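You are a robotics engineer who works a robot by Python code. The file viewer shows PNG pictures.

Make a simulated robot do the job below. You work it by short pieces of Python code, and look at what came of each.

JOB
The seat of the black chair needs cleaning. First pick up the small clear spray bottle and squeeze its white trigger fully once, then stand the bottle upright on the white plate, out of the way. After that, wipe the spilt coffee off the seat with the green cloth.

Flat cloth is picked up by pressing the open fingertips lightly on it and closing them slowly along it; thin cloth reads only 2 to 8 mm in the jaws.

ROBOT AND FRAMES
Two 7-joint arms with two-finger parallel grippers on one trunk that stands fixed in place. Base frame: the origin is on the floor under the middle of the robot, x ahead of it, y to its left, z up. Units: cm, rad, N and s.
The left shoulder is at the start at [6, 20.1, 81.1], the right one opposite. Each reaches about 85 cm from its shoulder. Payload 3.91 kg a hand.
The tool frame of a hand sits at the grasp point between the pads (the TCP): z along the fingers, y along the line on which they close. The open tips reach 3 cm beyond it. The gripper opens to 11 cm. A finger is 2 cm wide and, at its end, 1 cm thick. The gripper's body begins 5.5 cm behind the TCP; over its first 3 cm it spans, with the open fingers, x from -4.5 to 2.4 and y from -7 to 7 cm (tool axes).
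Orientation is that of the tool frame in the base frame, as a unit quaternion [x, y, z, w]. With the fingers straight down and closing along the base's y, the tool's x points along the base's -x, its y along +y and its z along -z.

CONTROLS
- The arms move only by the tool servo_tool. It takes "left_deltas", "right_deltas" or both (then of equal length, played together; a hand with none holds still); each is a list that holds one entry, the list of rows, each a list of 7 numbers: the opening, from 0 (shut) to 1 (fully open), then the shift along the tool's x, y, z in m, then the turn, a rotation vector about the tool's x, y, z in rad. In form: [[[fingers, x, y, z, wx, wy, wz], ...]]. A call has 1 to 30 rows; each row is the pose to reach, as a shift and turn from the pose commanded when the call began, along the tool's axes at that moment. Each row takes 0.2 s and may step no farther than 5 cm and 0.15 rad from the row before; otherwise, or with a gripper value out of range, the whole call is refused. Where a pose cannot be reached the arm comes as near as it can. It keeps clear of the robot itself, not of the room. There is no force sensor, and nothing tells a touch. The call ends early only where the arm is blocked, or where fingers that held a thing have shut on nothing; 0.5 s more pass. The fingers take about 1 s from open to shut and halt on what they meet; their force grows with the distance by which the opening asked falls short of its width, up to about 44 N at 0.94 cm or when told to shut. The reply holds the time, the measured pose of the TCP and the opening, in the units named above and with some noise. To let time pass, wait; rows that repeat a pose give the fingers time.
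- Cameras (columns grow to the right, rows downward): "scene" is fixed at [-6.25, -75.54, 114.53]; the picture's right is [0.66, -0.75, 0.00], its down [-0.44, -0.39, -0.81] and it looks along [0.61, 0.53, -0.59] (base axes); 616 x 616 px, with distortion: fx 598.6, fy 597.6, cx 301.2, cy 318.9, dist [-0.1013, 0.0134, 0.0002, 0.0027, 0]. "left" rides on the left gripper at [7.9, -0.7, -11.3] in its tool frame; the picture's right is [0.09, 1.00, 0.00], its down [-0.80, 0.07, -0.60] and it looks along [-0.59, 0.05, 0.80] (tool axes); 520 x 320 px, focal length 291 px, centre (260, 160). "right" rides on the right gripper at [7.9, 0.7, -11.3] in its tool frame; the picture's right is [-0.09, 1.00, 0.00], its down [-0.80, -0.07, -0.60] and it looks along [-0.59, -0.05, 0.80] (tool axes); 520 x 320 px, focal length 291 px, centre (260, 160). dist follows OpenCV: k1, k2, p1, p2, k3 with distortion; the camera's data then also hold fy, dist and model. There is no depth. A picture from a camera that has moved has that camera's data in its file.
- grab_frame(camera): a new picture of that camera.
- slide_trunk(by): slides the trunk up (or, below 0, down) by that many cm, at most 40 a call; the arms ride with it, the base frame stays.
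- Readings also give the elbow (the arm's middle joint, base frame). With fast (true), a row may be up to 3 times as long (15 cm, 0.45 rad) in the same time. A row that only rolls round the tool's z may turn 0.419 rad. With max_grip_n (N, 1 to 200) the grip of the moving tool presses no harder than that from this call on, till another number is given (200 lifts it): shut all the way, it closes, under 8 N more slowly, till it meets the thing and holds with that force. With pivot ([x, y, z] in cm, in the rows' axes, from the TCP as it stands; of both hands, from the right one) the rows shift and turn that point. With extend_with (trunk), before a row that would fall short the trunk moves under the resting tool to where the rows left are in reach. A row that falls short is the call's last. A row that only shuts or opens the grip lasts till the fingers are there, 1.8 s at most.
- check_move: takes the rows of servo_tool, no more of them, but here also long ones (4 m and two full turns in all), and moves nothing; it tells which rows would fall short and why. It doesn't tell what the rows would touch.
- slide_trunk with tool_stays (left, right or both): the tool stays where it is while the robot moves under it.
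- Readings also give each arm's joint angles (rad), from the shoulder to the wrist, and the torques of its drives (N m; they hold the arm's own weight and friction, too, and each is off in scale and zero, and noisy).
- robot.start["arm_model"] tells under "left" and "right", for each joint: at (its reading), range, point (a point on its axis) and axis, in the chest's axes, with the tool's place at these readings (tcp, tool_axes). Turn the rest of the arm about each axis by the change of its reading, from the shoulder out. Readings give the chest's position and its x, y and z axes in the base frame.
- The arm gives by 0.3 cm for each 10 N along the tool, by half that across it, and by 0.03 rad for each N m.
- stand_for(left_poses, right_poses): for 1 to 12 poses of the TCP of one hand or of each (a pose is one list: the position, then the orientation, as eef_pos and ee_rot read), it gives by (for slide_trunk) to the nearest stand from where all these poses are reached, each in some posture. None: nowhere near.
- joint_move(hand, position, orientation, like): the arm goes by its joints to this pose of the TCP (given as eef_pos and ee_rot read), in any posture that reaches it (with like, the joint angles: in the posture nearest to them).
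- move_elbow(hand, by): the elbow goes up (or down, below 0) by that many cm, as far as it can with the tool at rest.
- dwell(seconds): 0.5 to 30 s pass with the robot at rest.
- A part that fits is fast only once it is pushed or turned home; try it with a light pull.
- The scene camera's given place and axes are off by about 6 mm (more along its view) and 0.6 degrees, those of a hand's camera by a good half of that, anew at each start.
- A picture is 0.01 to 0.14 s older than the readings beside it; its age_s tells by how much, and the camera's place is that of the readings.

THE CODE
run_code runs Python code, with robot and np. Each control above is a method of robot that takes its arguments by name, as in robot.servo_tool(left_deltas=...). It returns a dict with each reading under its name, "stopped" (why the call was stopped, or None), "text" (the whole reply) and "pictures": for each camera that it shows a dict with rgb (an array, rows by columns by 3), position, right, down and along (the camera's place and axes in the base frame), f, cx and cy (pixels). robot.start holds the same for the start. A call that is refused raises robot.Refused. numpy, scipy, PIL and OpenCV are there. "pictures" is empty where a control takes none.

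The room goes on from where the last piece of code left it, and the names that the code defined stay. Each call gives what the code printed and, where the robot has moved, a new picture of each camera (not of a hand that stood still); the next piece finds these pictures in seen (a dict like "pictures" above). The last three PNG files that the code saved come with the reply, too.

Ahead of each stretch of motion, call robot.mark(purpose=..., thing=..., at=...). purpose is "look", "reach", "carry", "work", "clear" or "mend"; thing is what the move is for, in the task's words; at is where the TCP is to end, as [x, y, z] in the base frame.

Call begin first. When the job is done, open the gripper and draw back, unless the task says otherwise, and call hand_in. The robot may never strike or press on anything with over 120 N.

Request:
begin()

```text
The code runs in /workdir/runs/start0.
time: 0.0
left_eef_pos: [51.13, 16.02, 79.6]
left_ee_rot: [0.001, 1.0, 0.0, -0.001]
left_opening: 11.0
left_joint angles: [-0.241, 0.543, -0.023, 1.433, -0.347, 1.262, 0.344]
left_joint torques: [-4.73, -16.3, 2.81, -8.84, 0.04, 0.05, 0.12]
left_elbow: [23.28, 26.0, 109.74]
right_eef_pos: [46.94, -24.48, 81.04]
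right_ee_rot: [0.0, 1.0, 0.0, -0.001]
right_opening: 11.0
right_joint angles: [-0.201, 0.353, -0.169, 1.578, -0.307, 1.244, 0.145]
right_joint torques: [-4.32, -8.25, 1.63, -4.07, 0.03, 0.08, 0.03]
right_elbow: [17.6, -29.06, 111.74]
trunk travel left (down, up): [-25.5, 33.5]
chest position: [0.15, 0.14, 81.23]
chest axes: [[1.0, 0.0, -0.002], [0.0, 1.0, 0.0002], [0.002, -0.0002, 1.0]]
at 0 s; pictures: scene, right, left
```

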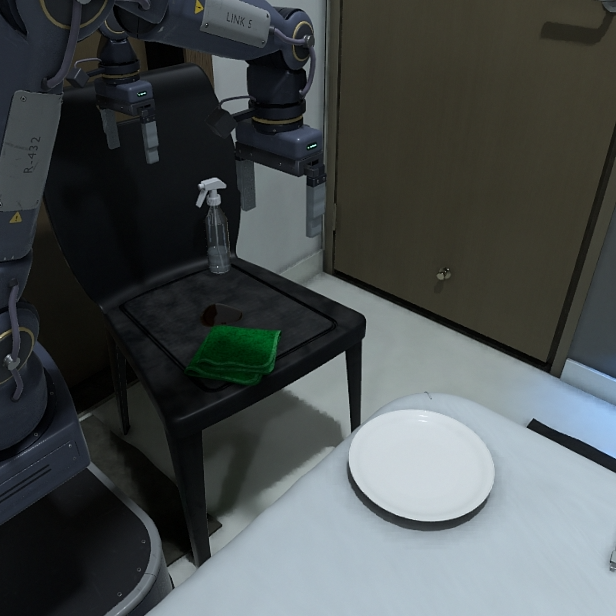

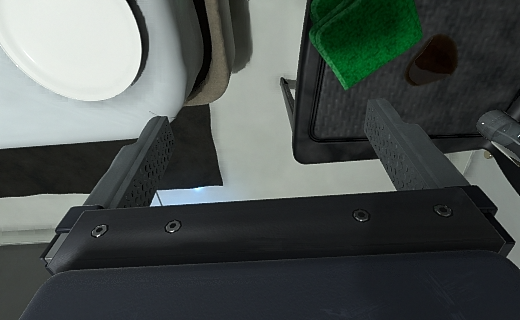

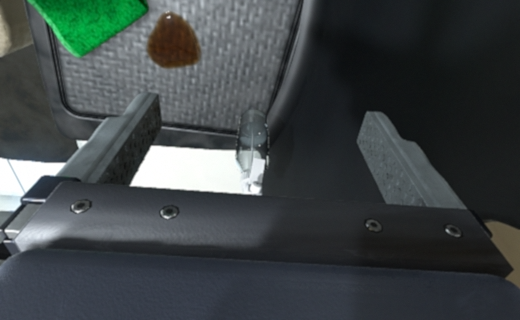

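```python
import cv2, json
from PIL import Image
from scipy.spatial.transform import Rotation as R
np.set_printoptions(precision=3, suppress=True)
S=robot.start
print(S.keys())
for k,p in S['pictures'].items():
    print(k,{a:b for a,b in p.items() if a!='rgb'})
print(S['arm_model'])
def crop(p,box,sc,name,gain=1.0):
    im=p['rgb'] if isinstance(p,dict) else p
    x0,y0,x1,y1=box
    c=np.asarray(im)[y0:y1,x0:x1]
    c=(255*(c/255.)**(1/gain)).astype(np.uint8)
    c=cv2.resize(c,None,fx=sc,fy=sc,interpolation=cv2.INTER_CUBIC)
    Image.fromarray(c).save(name)
P0=S['pictures']
crop(P0['scene'],(170,160,270,290),8,'a.png',1.3)
crop(P0['left'],(200,80,320,210),7,'b.png',1.2)
crop(P0['scene'],(80,230,380,450),4,'c.png',1.5)
```

```text
dict_keys(['stopped', 'text', 'time', 'left_eef_pos', 'left_ee_rot', 'left_opening', 'left_joint angles', 'left_joint torques', 'left_elbow', 'right_eef_pos', 'right_ee_rot', 'right_opening', 'right_joint angles', 'right_joint torques', 'right_elbow', 'trunk travel left (down, up)', 'chest position', 'chest axes', 'pictures', 'arm_model'])
scene {'position': array([ -6.25, -75.54, 114.53]), 'right': array([ 0.659, -0.752,  0.   ]), 'down': array([-0.442, -0.388, -0.809]), 'along': array([ 0.608,  0.533, -0.588]), 'f': 598.6, 'cx': 301.2, 'cy': 318.9, 'fy': 597.6, 'dist': array([-0.101,  0.013,  0.   ,  0.003,  0.   ]), 'model': 'radial', 'age_s': 0.071}
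right {'position': array([ 39.09, -23.9 ,  92.3 ]), 'right': array([ 0.085,  0.996, -0.   ]), 'down': array([ 0.802, -0.068,  0.594]), 'along': array([ 0.591, -0.051, -0.805]), 'f': 291.2, 'cx': 260.0, 'cy': 160.0, 'age_s': 0.027}
left {'position': array([43.47, 15.4 , 90.92]), 'right': array([-0.089,  0.996,  0.001]), 'down': array([0.801, 0.071, 0.594]), 'along': array([ 0.592,  0.053, -0.804]), 'f': 291.2, 'cx': 260.0, 'cy': 160.0, 'age_s': 0.037}
{'left': {'at': [-0.24103, 0.5435, -0.02269, 1.43257, -0.34662, 1.2624, 0.34331], 'range': [[-2.25147, 2.25147], [-1.46608, 2.05949], [-2.56563, 2.56563], [0.03491, 2.6529], [-2.86234, 2.86234], [-2.00713, 2.00713], [-3.00197, 3.00197]], 'point': [[5.87, 14.63, -15.09], [5.84, 20.16, 0.03], [10.91, 21.96, 8.62], [22.76, 26.16, 28.67], [31.72, 22.96, 25.67], [50.78, 16.15, 19.28], [50.8, 16.15, 12.28]], 'axis': [[-0.0019, 0.3431, 0.9393], [0.2393, 0.9122, -0.3327], [-0.5006, -0.1777, -0.8473], [0.2204, 0.9203, -0.3232], [-0.8982, 0.3208, 0.3008], [0.3366, 0.9417, 0.0009], [-0.003, 0.0002, 1.0]], 'slides': [False, False, False, False, False, False, False], 'tcp': [50.84, 16.15, -1.22], 'tool_axes': [[-1.0, 0.0, -0.003], [0.0, 1.0, -0.0002], [0.003, -0.0002, -1.0]]}, 'right': {'at': [-0.20141, 0.35291, -0.1693, 1.5783, -0.30788, 1.24407, 0.14539], 'range': [[-2.25147, 2.25147], [-1.46608, 2.05949], [-2.56563, 2.56563], [0.03491, 2.6529], [-2.86234, 2.86234], [-2.00713, 2.00713], [-3.00197, 3.00197]], 'point': [[5.87, -14.61, -15.08], [5.84, -20.12, 0.04], [9.25, -22.73, 9.22], [17.22, -28.8, 30.66], [26.59, -27.43, 27.48], [46.49, -24.52, 20.73], [46.51, -24.51, 13.73]], 'axis': [[0.0019, 0.3427, -0.9395], [-0.2007, 0.9205, 0.3354], [0.3368, -0.2567, 0.9059], [-0.0428, 0.957, 0.287], [0.9381, 0.1373, -0.3181], [-0.145, 0.9894,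 -0.0004], [0.003, 0.0001, -1.0]], 'slides': [False, False, False, False, False, False, False], 'tcp': [46.55, -24.51, 0.23], 'tool_axes': [[-1.0, -0.0001, -0.003], [-0.0001, 1.0, 0.0001], [0.003, 0.0001, -1.0]]}}
at 0 s; pictures: a.png, b.png, c.png
```

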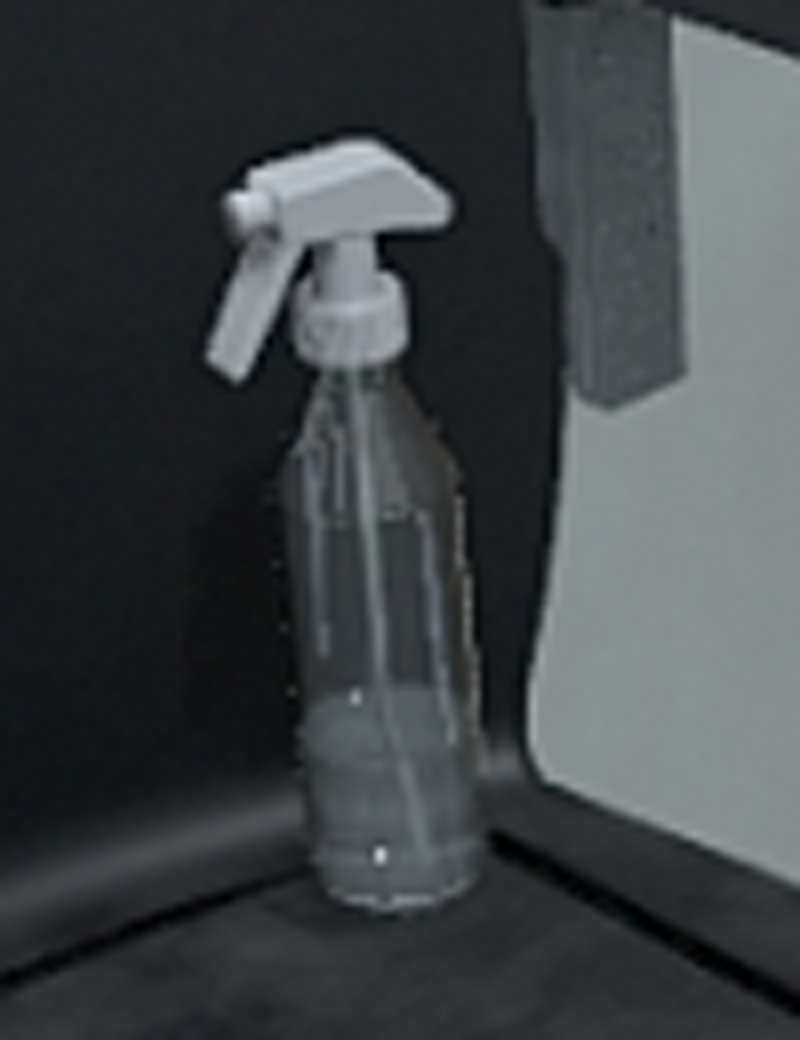

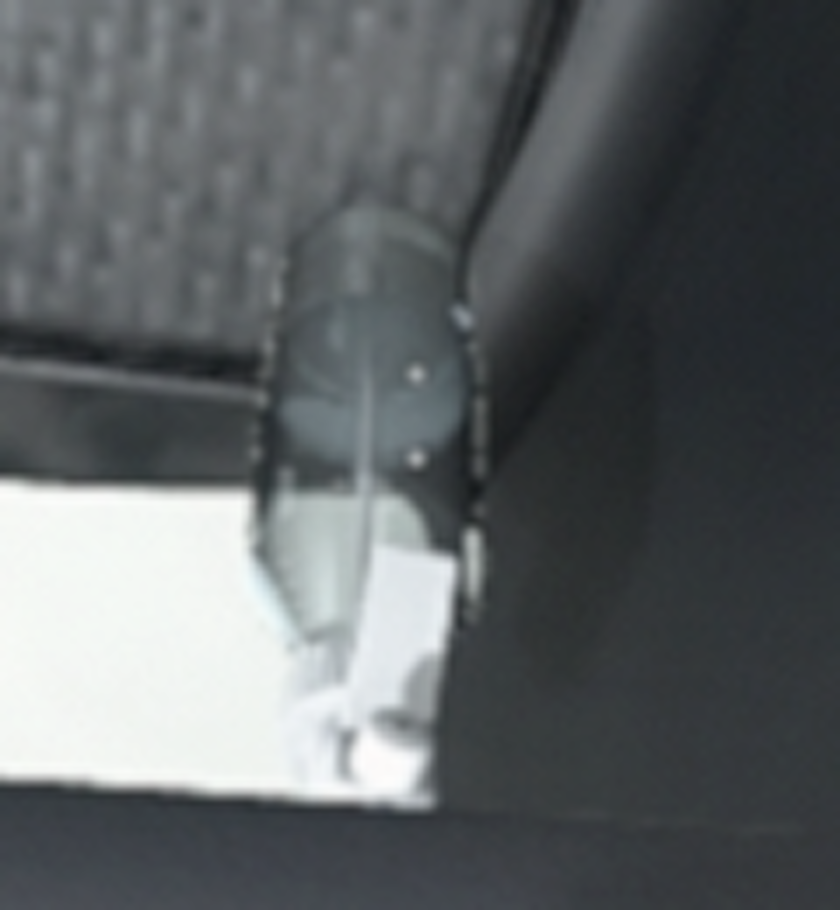

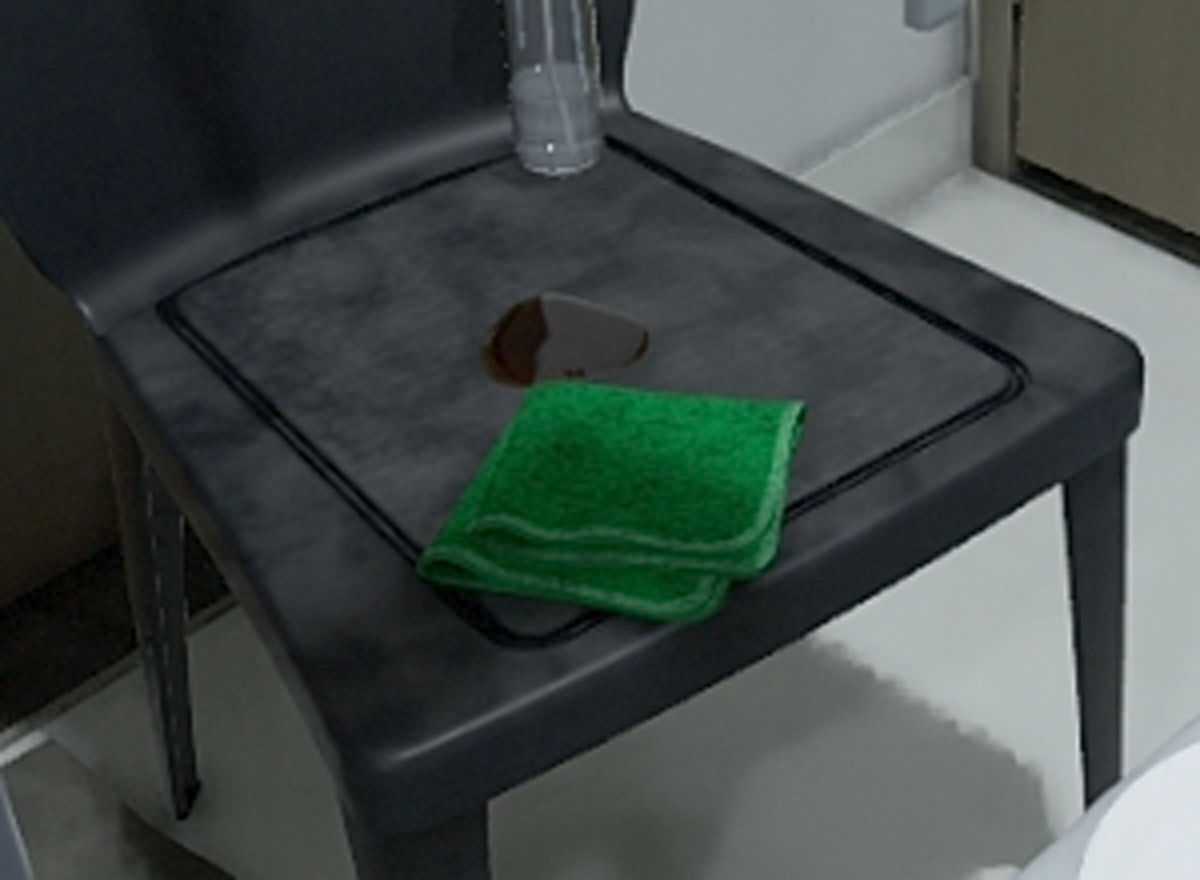

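```python
def ray(p,u,v):
    fy=p.get('fy',p['f'])
    if p.get('dist') is not None:
        K=np.array([[p['f'],0,p['cx']],[0,fy,p['cy']],[0,0,1]])
        x,y=cv2.undistortPoints(np.array([[[u,v]]],float),K,np.array(p['dist'],float))[0,0]
    else:
        x,y=(u-p['cx'])/p['f'],(v-p['cy'])/fy
    d=x*np.array(p['right'])+y*np.array(p['down'])+np.array(p['along'])
    return np.array(p['position'],float),d/np.linalg.norm(d)
def proj(p,X):
    X=np.atleast_2d(np.array(X,float))-p['position']
    c=np.stack([X@p['right'],X@p['down'],X@p['along']],1)
    fy=p.get('fy',p['f'])
    K=np.array([[p['f'],0,p['cx']],[0,fy,p['cy']],[0,0,1]])
    d=np.array(p['dist'],float) if p.get('dist') is not None else np.zeros(5)
    return cv2.projectPoints(c,np.zeros(3),np.zeros(3),K,d)[0][:,0]
def onz(p,u,v,z):
    o,d=ray(p,u,v); return o+d*(z-o[2])/d[2]
def tri(*obs):
    A=np.zeros((3,3));b=np.zeros(3);rs=[]
    for p,u,v in obs:
        o,d=ray(p,u,v);M=np.eye(3)-np.outer(d,d);A+=M;b+=M@o;rs.append((o,M))
    X=np.linalg.solve(A,b)
    return X,np.array([np.linalg.norm(M@(X-o)) for o,M in rs])
def avg(cam,n=8):
    ps=[robot.grab_frame(camera=cam)['pictures'][cam] for i in range(n)]
    p=dict(ps[-1]); p['rgb']=np.mean([q['rgb'].astype(float) for q in ps],0).round().astype(np.uint8)
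    for k in ['position','right','down','along']: p[k]=np.mean([q[k] for q in ps],0)
    return p
A0={c:avg(c) for c in ['scene','left','right']}
for k,p in A0.items(): print(k,p['position'],p['along'])
crop(A0['right'],(260,0,520,180),5,'a.png',1.6)
crop(A0['left'],(0,0,330,200),4,'b.png',1.3)
crop(A0['scene'],(0,0,616,616),2,'c.png',1.6)
```

```text
scene [ -6.25 -75.54 114.53] [ 0.608  0.533 -0.588]
left [43.47 15.4  90.92] [ 0.592  0.053 -0.804]
right [ 39.09 -23.9   92.3 ] [ 0.591 -0.051 -0.805]
at 0 s; pictures: a.png, b.png, c.png
```

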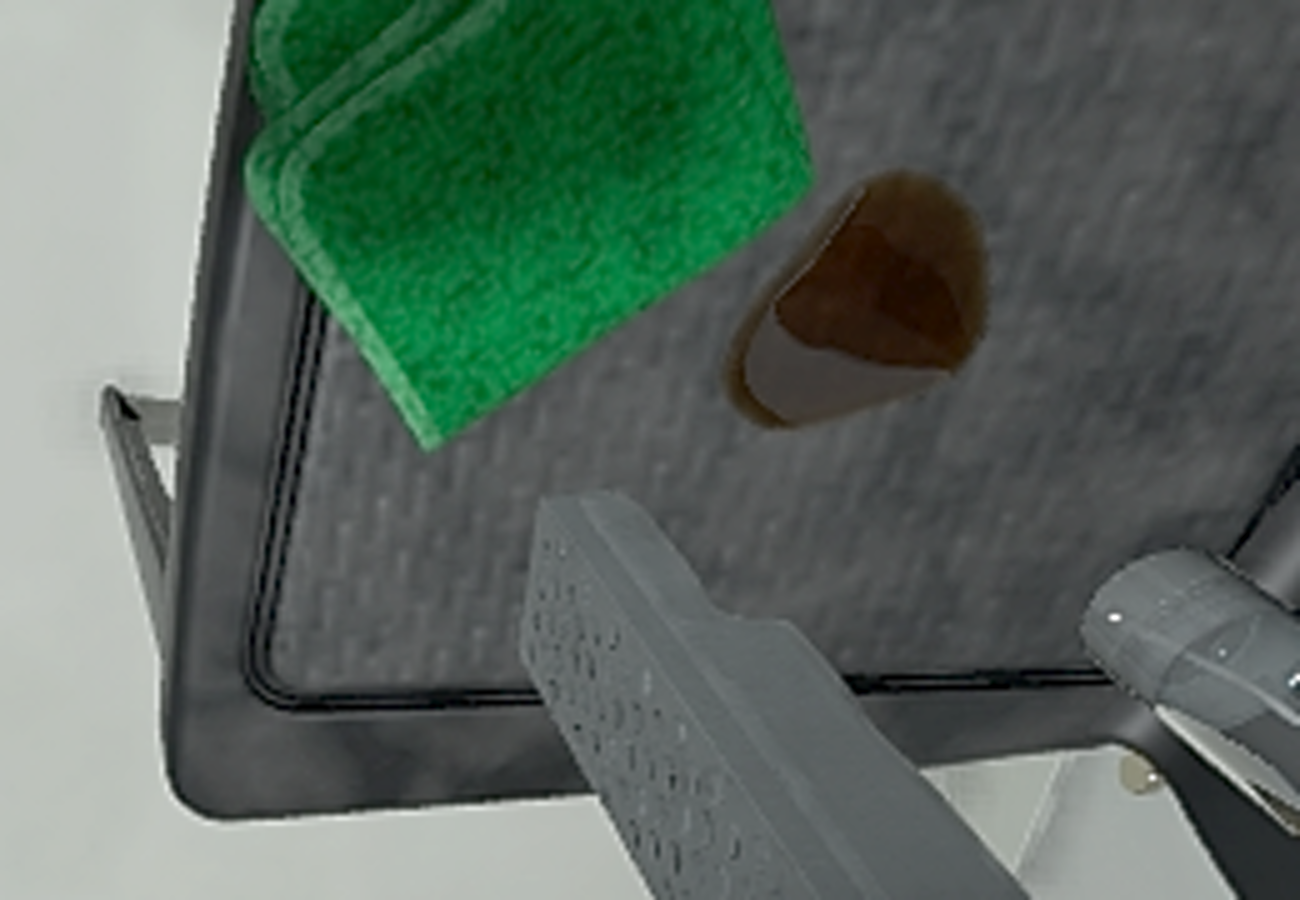

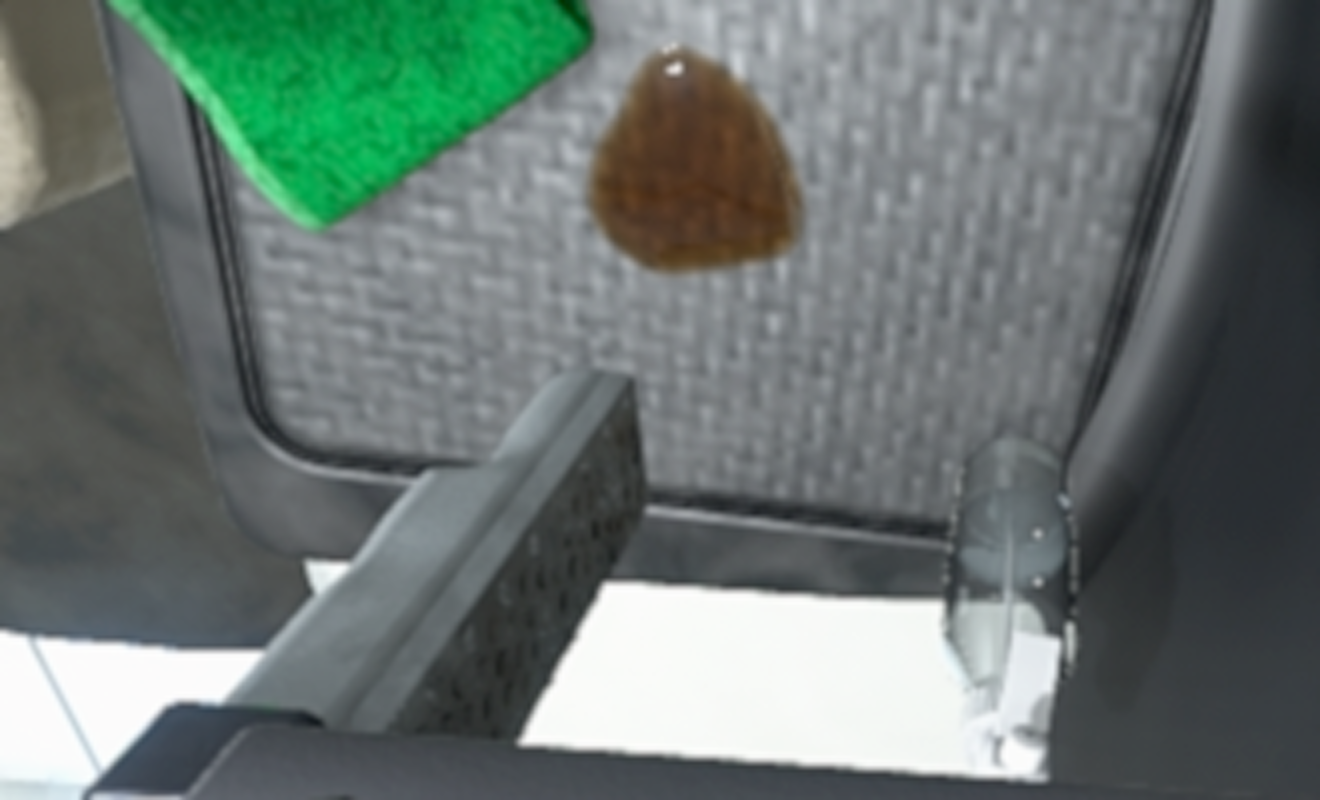

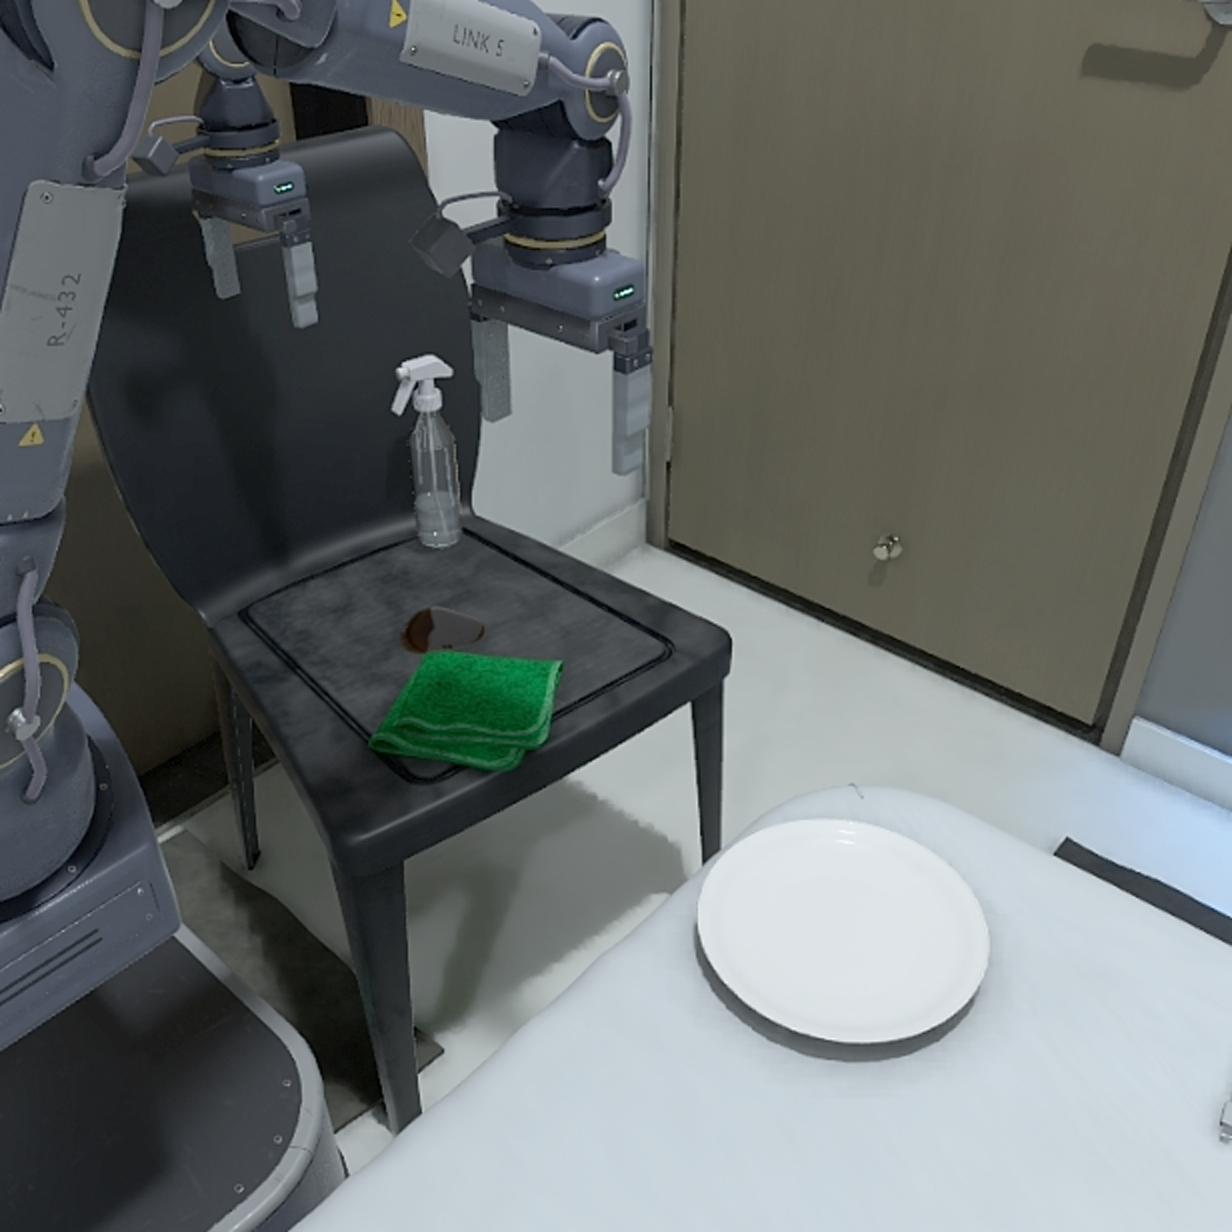

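```python
sc,L,Rr=A0['scene'],A0['left'],A0['right']
def C(p,box,s):
    return lambda X,Y:(p,box[0]+(X+.5)/s-.5,box[1]+(Y+.5)/s-.5)
r5=C(Rr,(260,0),5); l4=C(L,(0,0),4); s4=C(sc,(80,230),4); s8=C(sc,(170,160),8); l7=C(L,(200,80),7); s2=C(sc,(0,0),2)
print('cloth c1',tri(r5(432,450),l4(320,230),s4(804,402)), tri(r5(432,450),l4(320,230)))
print('cloth c2',tri(r5(812,180),l4(592,42),s4(537,383)))
print('cloth c3',tri(r5(247,170),s4(765,572)))
print('seam corner',tri(r5(268,688),l4(280,447),s4(1022,378)))
print('coffee',tri(r5(860,300),l4(697,170),s4(563,340)))
print('nozzle',tri(s8(238,208),l7(385,765)))
print('trig tip R',tri(s8(238,384),l7(375,545)))
print('trig tip L',tri(s8(206,358),l7(455,555)))
print('base',tri(s8(398,868),l7(370,280),r5(1160,620)))
print('collar',tri(s8(352,320),l7(345,735)))
crop(A0['right'],(0,0,260,180),5,'a.png',0.6)
crop(A0['scene'],(320,370,520,550),6,'b.png',0.5)
```

```text
cloth c1 (array([ 60.275, -11.32 ,  44.754]), array([0.45 , 0.265, 0.467])) (array([ 59.888, -11.031,  45.388]), array([0.102, 0.102]))
cloth c2 (array([52.715, -0.125, 44.439]), array([0.388, 0.329, 0.679]))
cloth c3 (array([ 51.315, -17.32 ,  43.04 ]), array([0.356, 0.356]))
seam corner (array([ 70.733, -16.574,  43.061]), array([0.608, 0.236, 0.443]))
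coffee (array([57.129,  2.968, 43.214]), array([0.459, 0.27 , 0.694]))
nozzle (array([67.147, 16.905, 64.526]), array([0.107, 0.107]))
trig tip R (array([66.07 , 16.508, 59.861]), array([0.079, 0.079]))
trig tip L (array([66.15 , 17.99 , 60.057]), array([0.183, 0.183]))
base (array([69.452, 16.431, 43.913]), array([0.61 , 0.358, 0.743]))
collar (array([70.108, 16.28 , 60.476]), array([0.084, 0.084]))
at 0 s; pictures: a.png, b.png
```

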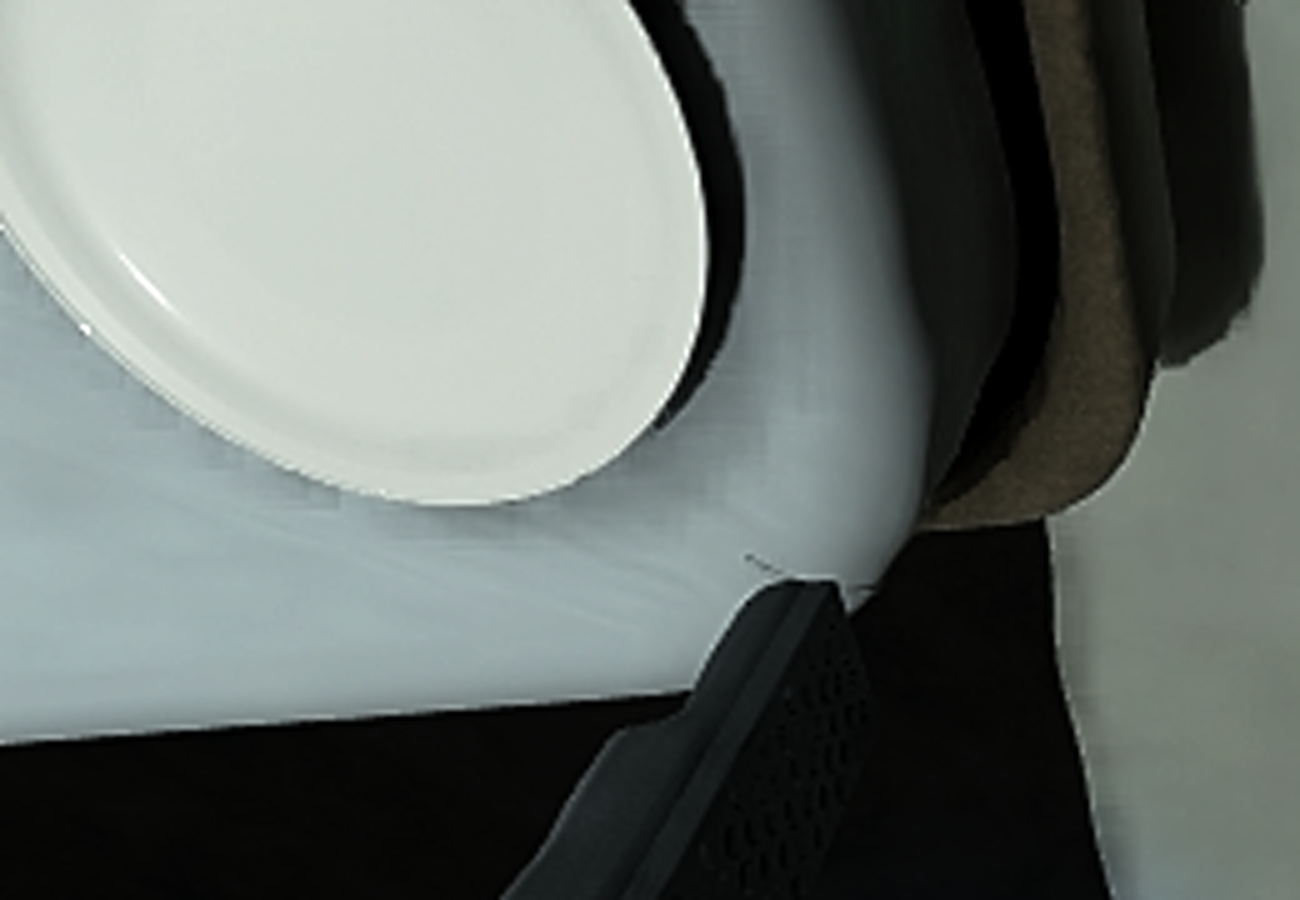

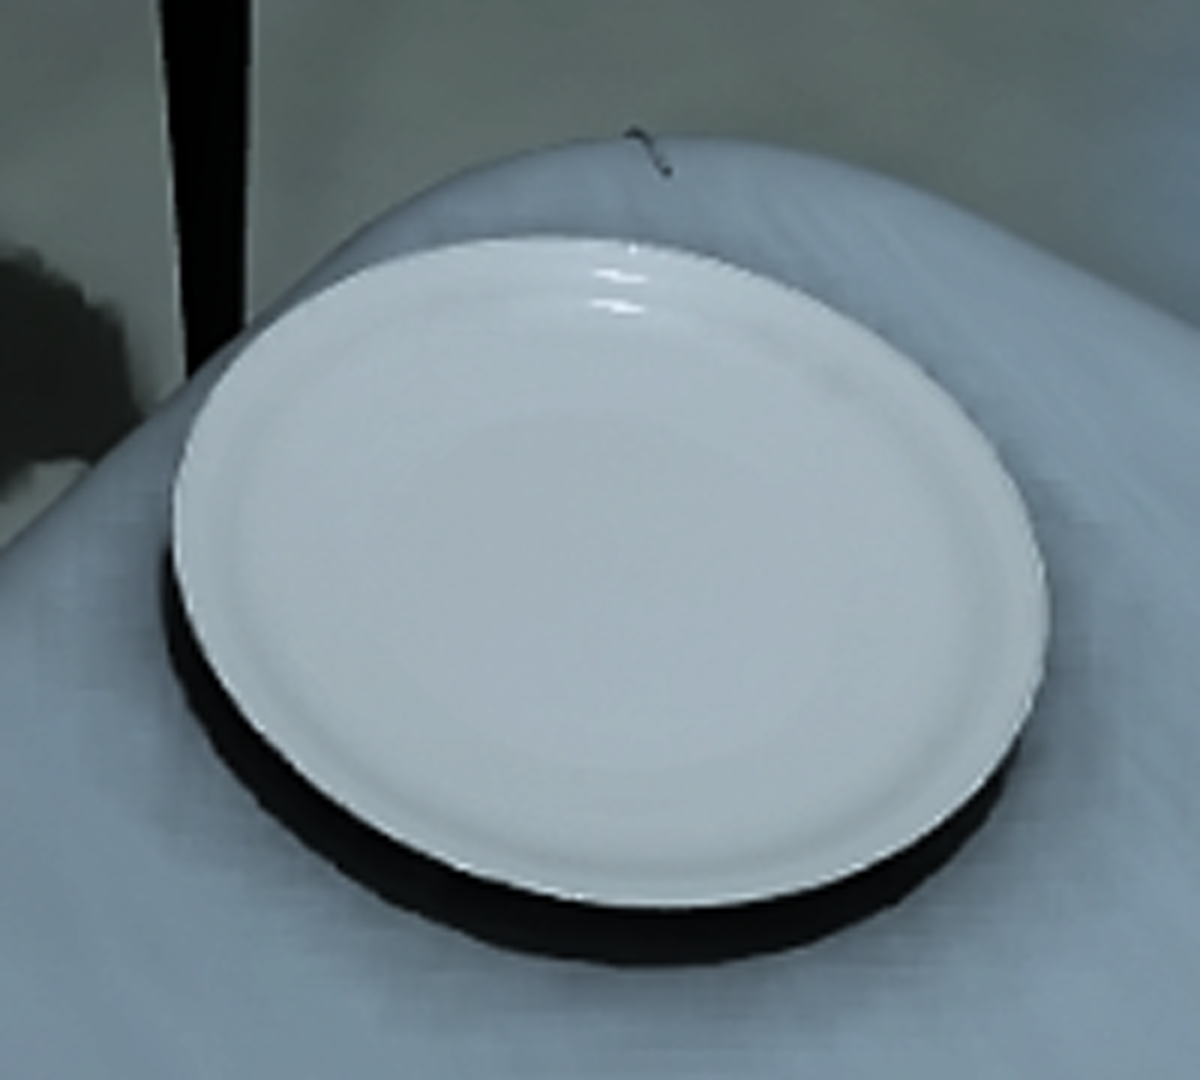

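```python
def tips(pos,quat,op):
    Rm=R.from_quat(quat).as_matrix(); out=[]
    for sy in (-1,1):
        for yy in (op/2,op/2+1):
            for xx in (-1,1):
                out.append(np.array(pos)+Rm@np.array([xx,sy*yy,3]))
    return np.array(out)
def over(p,box,s,name,pts=None,gain=1.0,lines=None):
    x0,y0,x1,y1=box
    c=p['rgb'][y0:y1,x0:x1]; c=(255*(c/255.)**(1/gain)).astype(np.uint8)
    c=cv2.resize(c,None,fx=s,fy=s,interpolation=cv2.INTER_CUBIC).copy()
    f=lambda X:((proj(p,X)-[x0,y0]+.5)*s-.5)
    if pts is not None:
        for i,(u,v) in enumerate(f(pts)):
            cv2.circle(c,(int(round(u)),int(round(v))),3,(255,0,0),-1); cv2.putText(c,str(i),(int(u)+4,int(v)-4),0,.5,(255,255,0),1)
    for ln in lines or []:
        cv2.polylines(c,[f(ln).round().astype(np.int32)],False,(255,60,60),1,cv2.LINE_AA)
    Image.fromarray(c).save(name)
TL=tips(S['left_eef_pos'],S['left_ee_rot'],11);TR=tips(S['right_eef_pos'],S['right_ee_rot'],11)
over(sc,(90,110,180,180),12,'a.png',TL,1.4)
over(sc,(230,170,340,250),11,'b.png',TR,1.2)
over(Rr,(120,80,420,160),4,'t1.png',TR,1.6);over(L,(120,80,420,160),4,'t2.png',TL,1.3)
Image.fromarray(np.vstack([np.array(Image.open('t1.png')),np.array(Image.open('t2.png'))])).save('c.png')
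for n in 'abc': Image.open(n+'.png').copy().save(n+'.png')
```

```text
at 0 s; pictures: a.png, b.png, c.png
```

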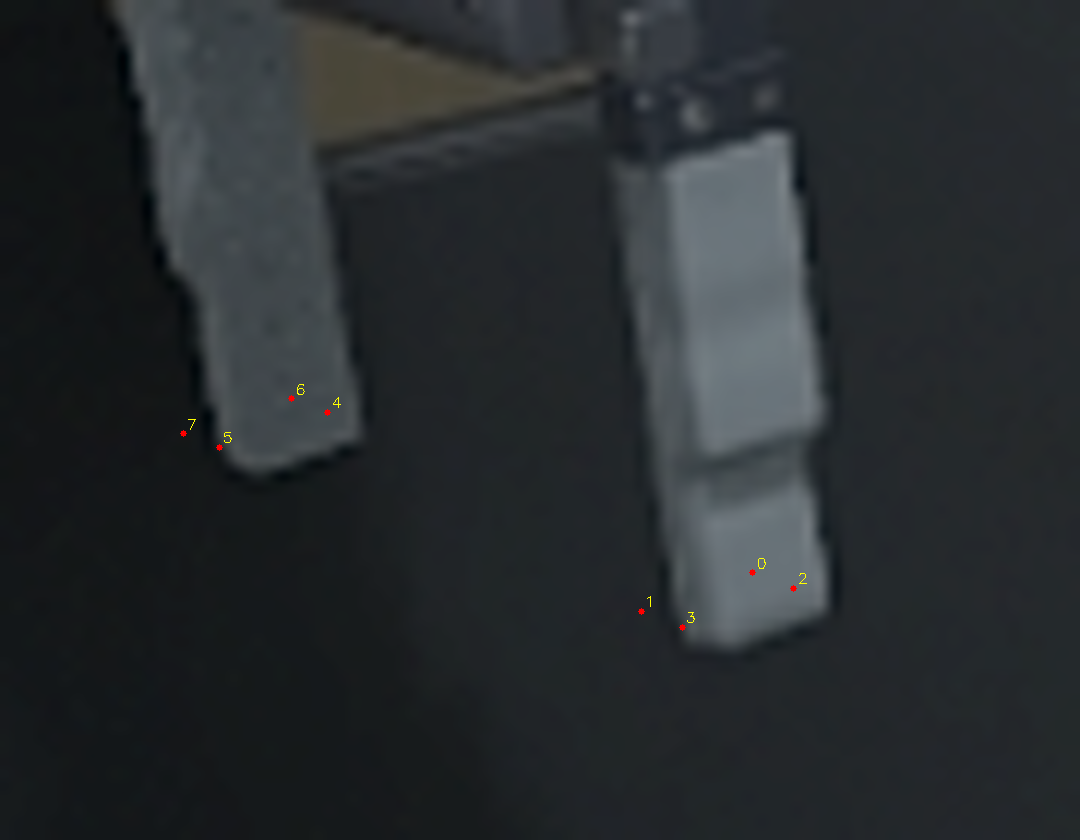

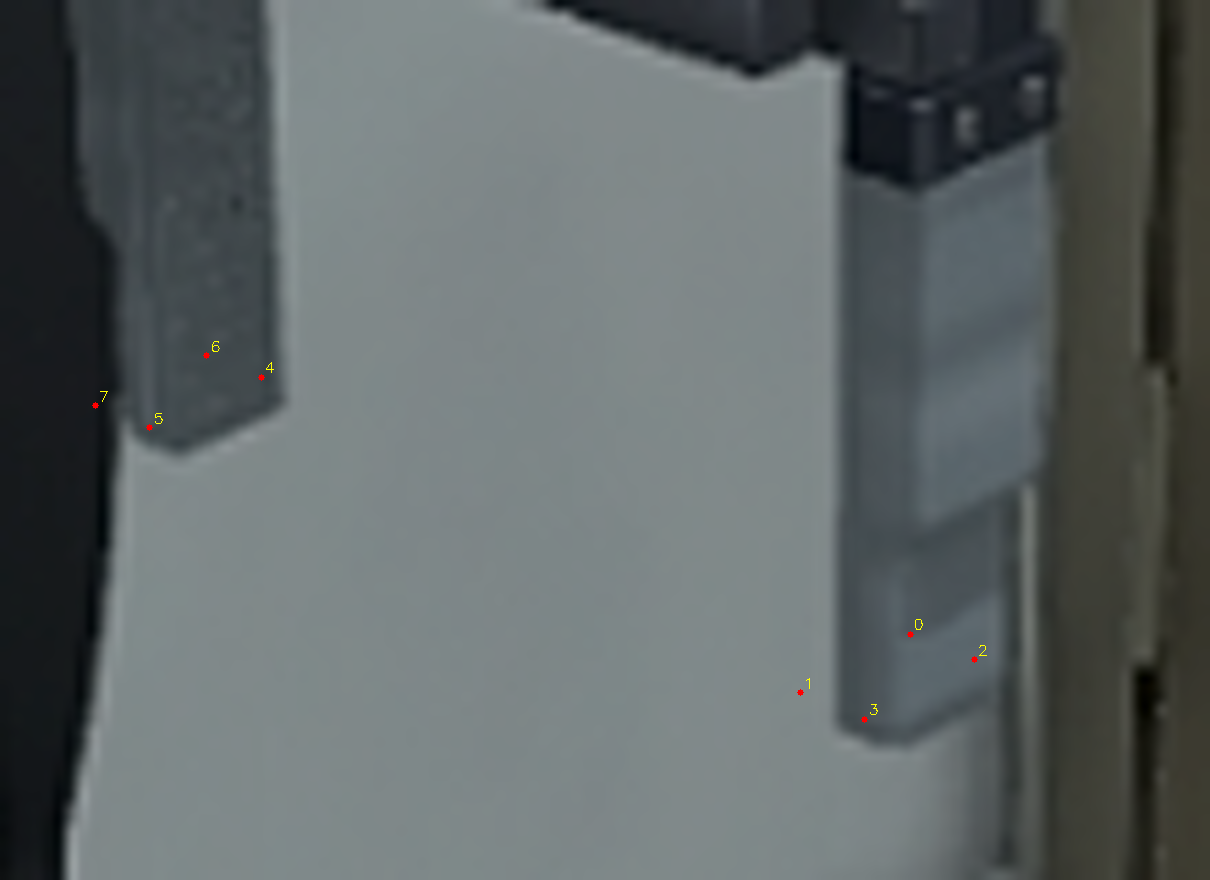

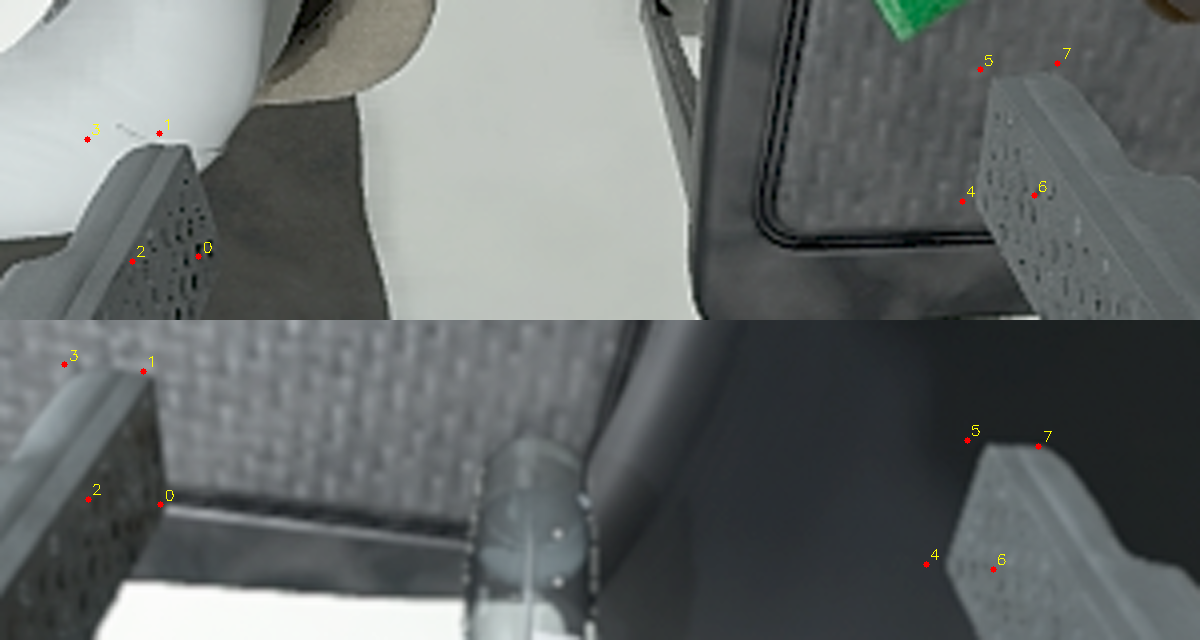

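```python
from scipy.optimize import least_squares
from scipy import ndimage as ndi
def adj(p,c):
    q=dict(p); M=np.stack([p['right'],p['down'],p['along']],1)
    U,_,Vt=np.linalg.svd(M); M=U@Vt
    q['position']=np.array(p['position'])+M@c[:3]
    M2=M@R.from_rotvec(c[3:6]).as_matrix()
    q['right'],q['down'],q['along']=M2.T
    return q
def edge_ref(p,pts,cen,w=3):
    g=p['rgb'].astype(float)[...,0]; out=[]
    for u,v in pts:
        n=np.array([u,v])-cen; n/=np.linalg.norm(n); t=np.arange(-w,w+.01,.1)
        s=ndi.map_coordinates(g,[v+t*n[1],u+t*n[0]],order=3); d=np.gradient(ndi.gaussian_filter1d(s,4))
        out.append(np.array([u,v])+n*t[np.argmin(d)])
    return np.array(out)
s6=C(sc,(320,370),6); r5b=C(Rr,(0,0),5)
ps=edge_ref(sc,[s6(*a)[1:] for a in [(174,520),(200,415),(290,310),(420,250),(550,236),(700,258),(850,322),(980,435),(1048,600),(1020,735),(930,835),(800,892),(660,907),(500,880),(350,805),(230,680)]],np.array([421,465.]))
pr=edge_ref(Rr,[r5b(*a)[1:] for a in [(640,20),(690,140),(707,250),(685,375),(620,455),(540,495),(460,504),(350,487),(230,437),(120,362),(20,250)]],np.array([70,35.]))
sa=C(sc,(90,110),12); sb=C(sc,(230,170),11); rt=C(Rr,(120,80),4); lt=C(L,(120,80),4)
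known=[('scene',sa(363,438),TL[4]),('scene',sa(256,474),TL[5]),('scene',sa(684,642),TL[1]),
('scene',sb(287,404),TR[4]),('scene',sb(178,457),TR[5]),('scene',sb(838,725),TR[1]),
('right',rt(187,143),TR[1]),('right',rt(992,76),TR[5]),('right',rt(976,203),TR[4]),
('left',lt(152,53),TL[1]),('left',lt(167,186),TL[0]),('left',lt(986,123),TL[5]),('left',lt(945,247),TL[4])]
shared={'c1':[('right',r5(432,450)),('left',l4(320,230)),('scene',s4(804,402))],
'c2':[('right',r5(812,180)),('left',l4(592,42)),('scene',s4(537,383))],
'seam':[('right',r5(268,688)),('left',l4(280,447)),('scene',s4(1022,378))],
'noz':[('scene',s8(238,208)),('left',l7(385,765))],
'tR':[('scene',s8(238,384)),('left',l7(375,545))],
'tL':[('scene',s8(206,358)),('left',l7(455,555))],
'crack':[('scene',s6(668,173)),('right',r5b(747,556))]}
names=['scene','left','right']; keys=list(shared)
x0=np.r_[np.zeros(18),np.concatenate([tri(*[o for _,o in shared[k]])[0] for k in keys]),[48,-50,52,10]]
def res(x):
    cs={n:adj(A0[n],x[6*i:6*i+6]) for i,n in enumerate(names)}; r=[]
    for n,o,X in known: r+=list((proj(cs[n],X)[0]-o[1:])/(0.7 if n=='scene' else 2))
    for j,k in enumerate(keys):
        for n,o in shared[k]: r+=list((proj(cs[n],x[18+3*j:21+3*j])[0]-o[1:])/(1.5 if k in('c2','seam') else .8))
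    cx,cy,cz,rad=x[-4:]
    for n,pp in (('scene',ps),('right',pr)):
        for u,v in pp: r.append((np.linalg.norm(onz(cs[n],u,v,cz)[:2]-[cx,cy])-rad)/.12)
    r+=list(x[:6]/[.4,.4,.7,.007,.007,.007])+list(x[6:12]/([.22]*3+[.004]*3))+list(x[12:18]/([.22]*3+[.004]*3))
    return np.array(r)
f=least_squares(res,x0); x=f.x
CAL={n:x[6*i:6*i+6] for i,n in enumerate(names)}
print(CAL); print(f.fun.round(1))
for j,k in enumerate(keys): print(k,x[18+3*j:21+3*j])
print('plate',x[-4:]); print(np.sqrt(np.diag(np.linalg.inv(f.jac.T@f.jac)))[18:])
B={n:adj(A0[n],CAL[n]) for n in names}
def ortho(p,z,xr=(30,80),yr=(-25,30),s=12,gain=1.5):
    xs=np.arange(xr[1],xr[0],-1/s); ys=np.arange(yr[1],yr[0],-1/s)
    Y,X=np.meshgrid(ys,xs); uv=proj(p,np.stack([X.ravel(),Y.ravel(),np.full(X.size,z)],1)).astype(np.float32)
    im=cv2.remap(p['rgb'],uv[:,0].reshape(X.shape),uv[:,1].reshape(X.shape),cv2.INTER_CUBIC)
    im=(255*(im/255.)**(1/gain)).astype(np.uint8).copy()
    for xx in range(int(np.ceil(xr[0]/5)*5),int(xr[1]),5):
        for yy in range(int(np.ceil(yr[0]/5)*5),int(yr[1]),5):
            c=(int((yr[1]-yy)*s),int((xr[1]-xx)*s)); cv2.circle(im,c,2,(255,0,0),-1)
            if xx%10==0 and yy%10==0: cv2.putText(im,f'{xx},{yy}',c,0,.4,(255,255,0),1)
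    return im
Image.fromarray(np.hstack([ortho(B[n],43.5,s=10) for n in names])).save('a.png')
```

```text
{'scene': array([ 0.056, -0.3  , -0.009,  0.001, -0.006,  0.001]), 'left': array([-0.158, -0.063,  0.174, -0.   , -0.001, -0.002]), 'right': array([-0.201, -0.063, -0.197, -0.001, -0.003,  0.002])}
[ 0.3  0.3  0.1  0.3 -0.7 -0.2  0.8  0.1  0.5 -0.1 -0.8 -0.4 -0.6 -0.3
  0.2 -0.2 -0.1  0.2  0.  -0.2  0.2  0.  -0.1  0.  -0.3  0.1 -0.1 -0.2
 -0.2  0.6 -0.5  0.3  0.4  0.6 -0.5  0.3 -0.8  0.9 -0.4  0.5  0.2 -0.6
 -0.1 -0.3  0.9 -1.   0.2 -0.7  0.2 -0.1  0.  -0.1 -0.5  0.4 -0.1  0.4
 -0.4  0.3 -0.2  0.5 -0.1  0.2  0.3 -0.2  0.1 -0.5  0.2  0.3  0.2 -0.5
 -0.2  0.1  0.1  0.1  0.3  0.3 -0.4 -0.6 -0.  -0.   0.1  0.2  0.1  0.1
  0.2 -0.1 -0.5  0.1 -0.8 -0.   0.1 -0.8  0.2 -0.7 -0.3  0.8 -0.  -0.3
 -0.6 -0.9 -0.3 -0.9 -0.2 -0.8  0.6]
c1 [ 59.978 -11.294  45.247]
c2 [52.468 -0.138 44.854]
seam [ 70.338 -16.528  43.618]
noz [66.304 16.655 65.422]
tR [65.253 16.298 60.77 ]
tL [65.263 17.738 60.968]
crack [ 59.571 -44.679  48.347]
plate [ 45.955 -51.193  50.542  10.013]
[0.162 0.135 0.245 0.179 0.185 0.332 0.299 0.209 0.381 0.217 0.129 0.218
 0.208 0.138 0.241 0.214 0.145 0.247 0.229 0.187 0.319 0.139 0.179 0.232
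 0.065]
at 0 s; pictures: a.png
```

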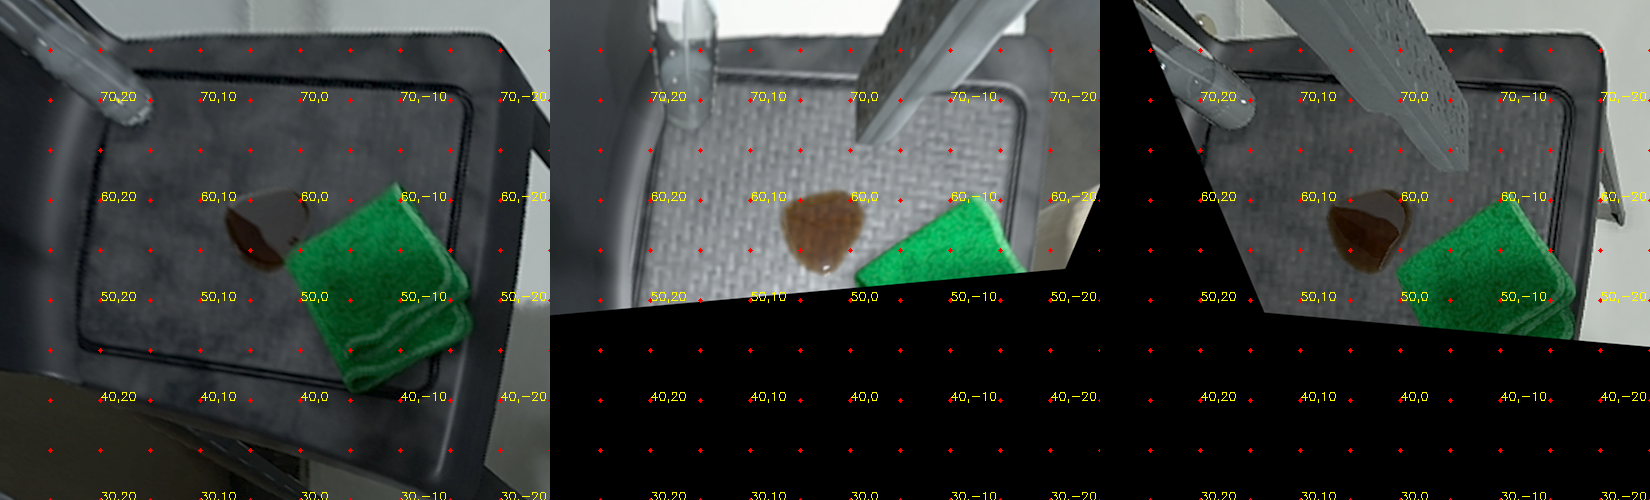

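```python
sc,L,Rr=B['scene'],B['left'],B['right']
r5=C(Rr,(260,0),5); l4=C(L,(0,0),4); s4=C(sc,(80,230),4); s8=C(sc,(170,160),8); l7=C(L,(200,80),7); s2=C(sc,(0,0),2)
rows=[]
for z in (43.6,43.9,44.2):
    rows.append(np.hstack([ortho(B[n],z,(50,64),(-3,11),s=24,gain=1.6) for n in names]))
Image.fromarray(np.vstack(rows)).save('a.png')
cor=[onz(*s4(*a),43.8) for a in [(160,310),(600,135),(1030,378),(520,648)]]
print(np.array(cor))
m1=(cor[0]+cor[1])/2; m2=(cor[2]+cor[3])/2; ax=(m1-m2); ax/=np.linalg.norm(ax); nrm=np.array([ax[1],-ax[0],0]); print(m1,m2,nrm)
def mirror_cam(p):
    H=np.eye(3)-2*np.outer(nrm,nrm); q=dict(p); q['position']=m1+H@(p['position']-m1)
    for k in('right','down','along'): q[k]=H@p[k]
    return q
scm=mirror_cam(sc)
far=np.array([(473,512),(472,490),(477,455),(481,420),(478,370),(470,300),(452,250),(432,195),(412,148),(395,130)],float)
fd=np.stack([np.interp(np.linspace(0,9,300),range(10),far[:,i]) for i in (0,1)],1)
for a in [(200,612),(170,580),(140,540),(115,485),(98,435),(88,385)]:
    best=min((tri(s2(*b),(scm,)+s2(*a)[1:]) for b in fd),key=lambda t:t[1][0]); print(a,best)
def bottle_lines(c,Rm=np.eye(3),prof=((0,2.1),(0.8,2.45),(12.3,2.45),(16.2,1.1),(16.6,1.5),(18.1,1.5))):
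    t=np.linspace(0,2*np.pi,40)
    return [np.array(c)+np.stack([r*np.cos(t),r*np.sin(t),h+0*t],1)@Rm.T for h,r in prof]
print(tri(s8(352,320),l7(345,735)),tri(s8(398,868),l7(370,280),r5(1160,620)))
bl=bottle_lines([69.2,16.2,43.9])
over(sc,(170,160,270,290),7,'t1.png',lines=bl,gain=1.3);over(L,(200,80,300,210),7,'t2.png',lines=bl);over(Rr,(450,70,520,200),7,'t3.png',lines=bl,gain=1.4)
Image.fromarray(np.hstack([np.array(Image.open(f't{i}.png')) for i in (1,2,3)])).save('b.png')
import os
for i in (1,2,3): os.remove(f't{i}.png')
crop(L,(0,0,520,320),2,'c.png',2.2)
```

```text
[[ 44.984  21.071  43.8  ]
 [ 72.493  16.585  43.8  ]
 [ 70.328 -17.092  43.8  ]
 [ 40.349 -12.788  43.8  ]]
[58.739 18.828 43.8  ] [ 55.338 -14.94   43.8  ] [ 0.995 -0.1    0.   ]
(200, 612) (array([76.591, 18.633, 45.626]), array([0.004, 0.004]))
(170, 580) (array([78.571, 19.497, 49.913]), array([0.004, 0.004]))
(140, 540) (array([80.29 , 20.3  , 54.903]), array([0.001, 0.001]))
(115, 485) (array([81.076, 21.258, 60.882]), array([0.029, 0.029]))
(98, 435) (array([81.306, 21.89 , 66.006]), array([0.051, 0.051]))
(88, 385) (array([80.858, 22.871, 70.669]), array([0.006, 0.006]))
(array([69.185, 16.072, 61.361]), array([0.139, 0.139])) (array([68.974, 16.163, 44.569]), array([0.226, 0.259, 0.464]))
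at 0 s; pictures: a.png, b.png, c.png
```

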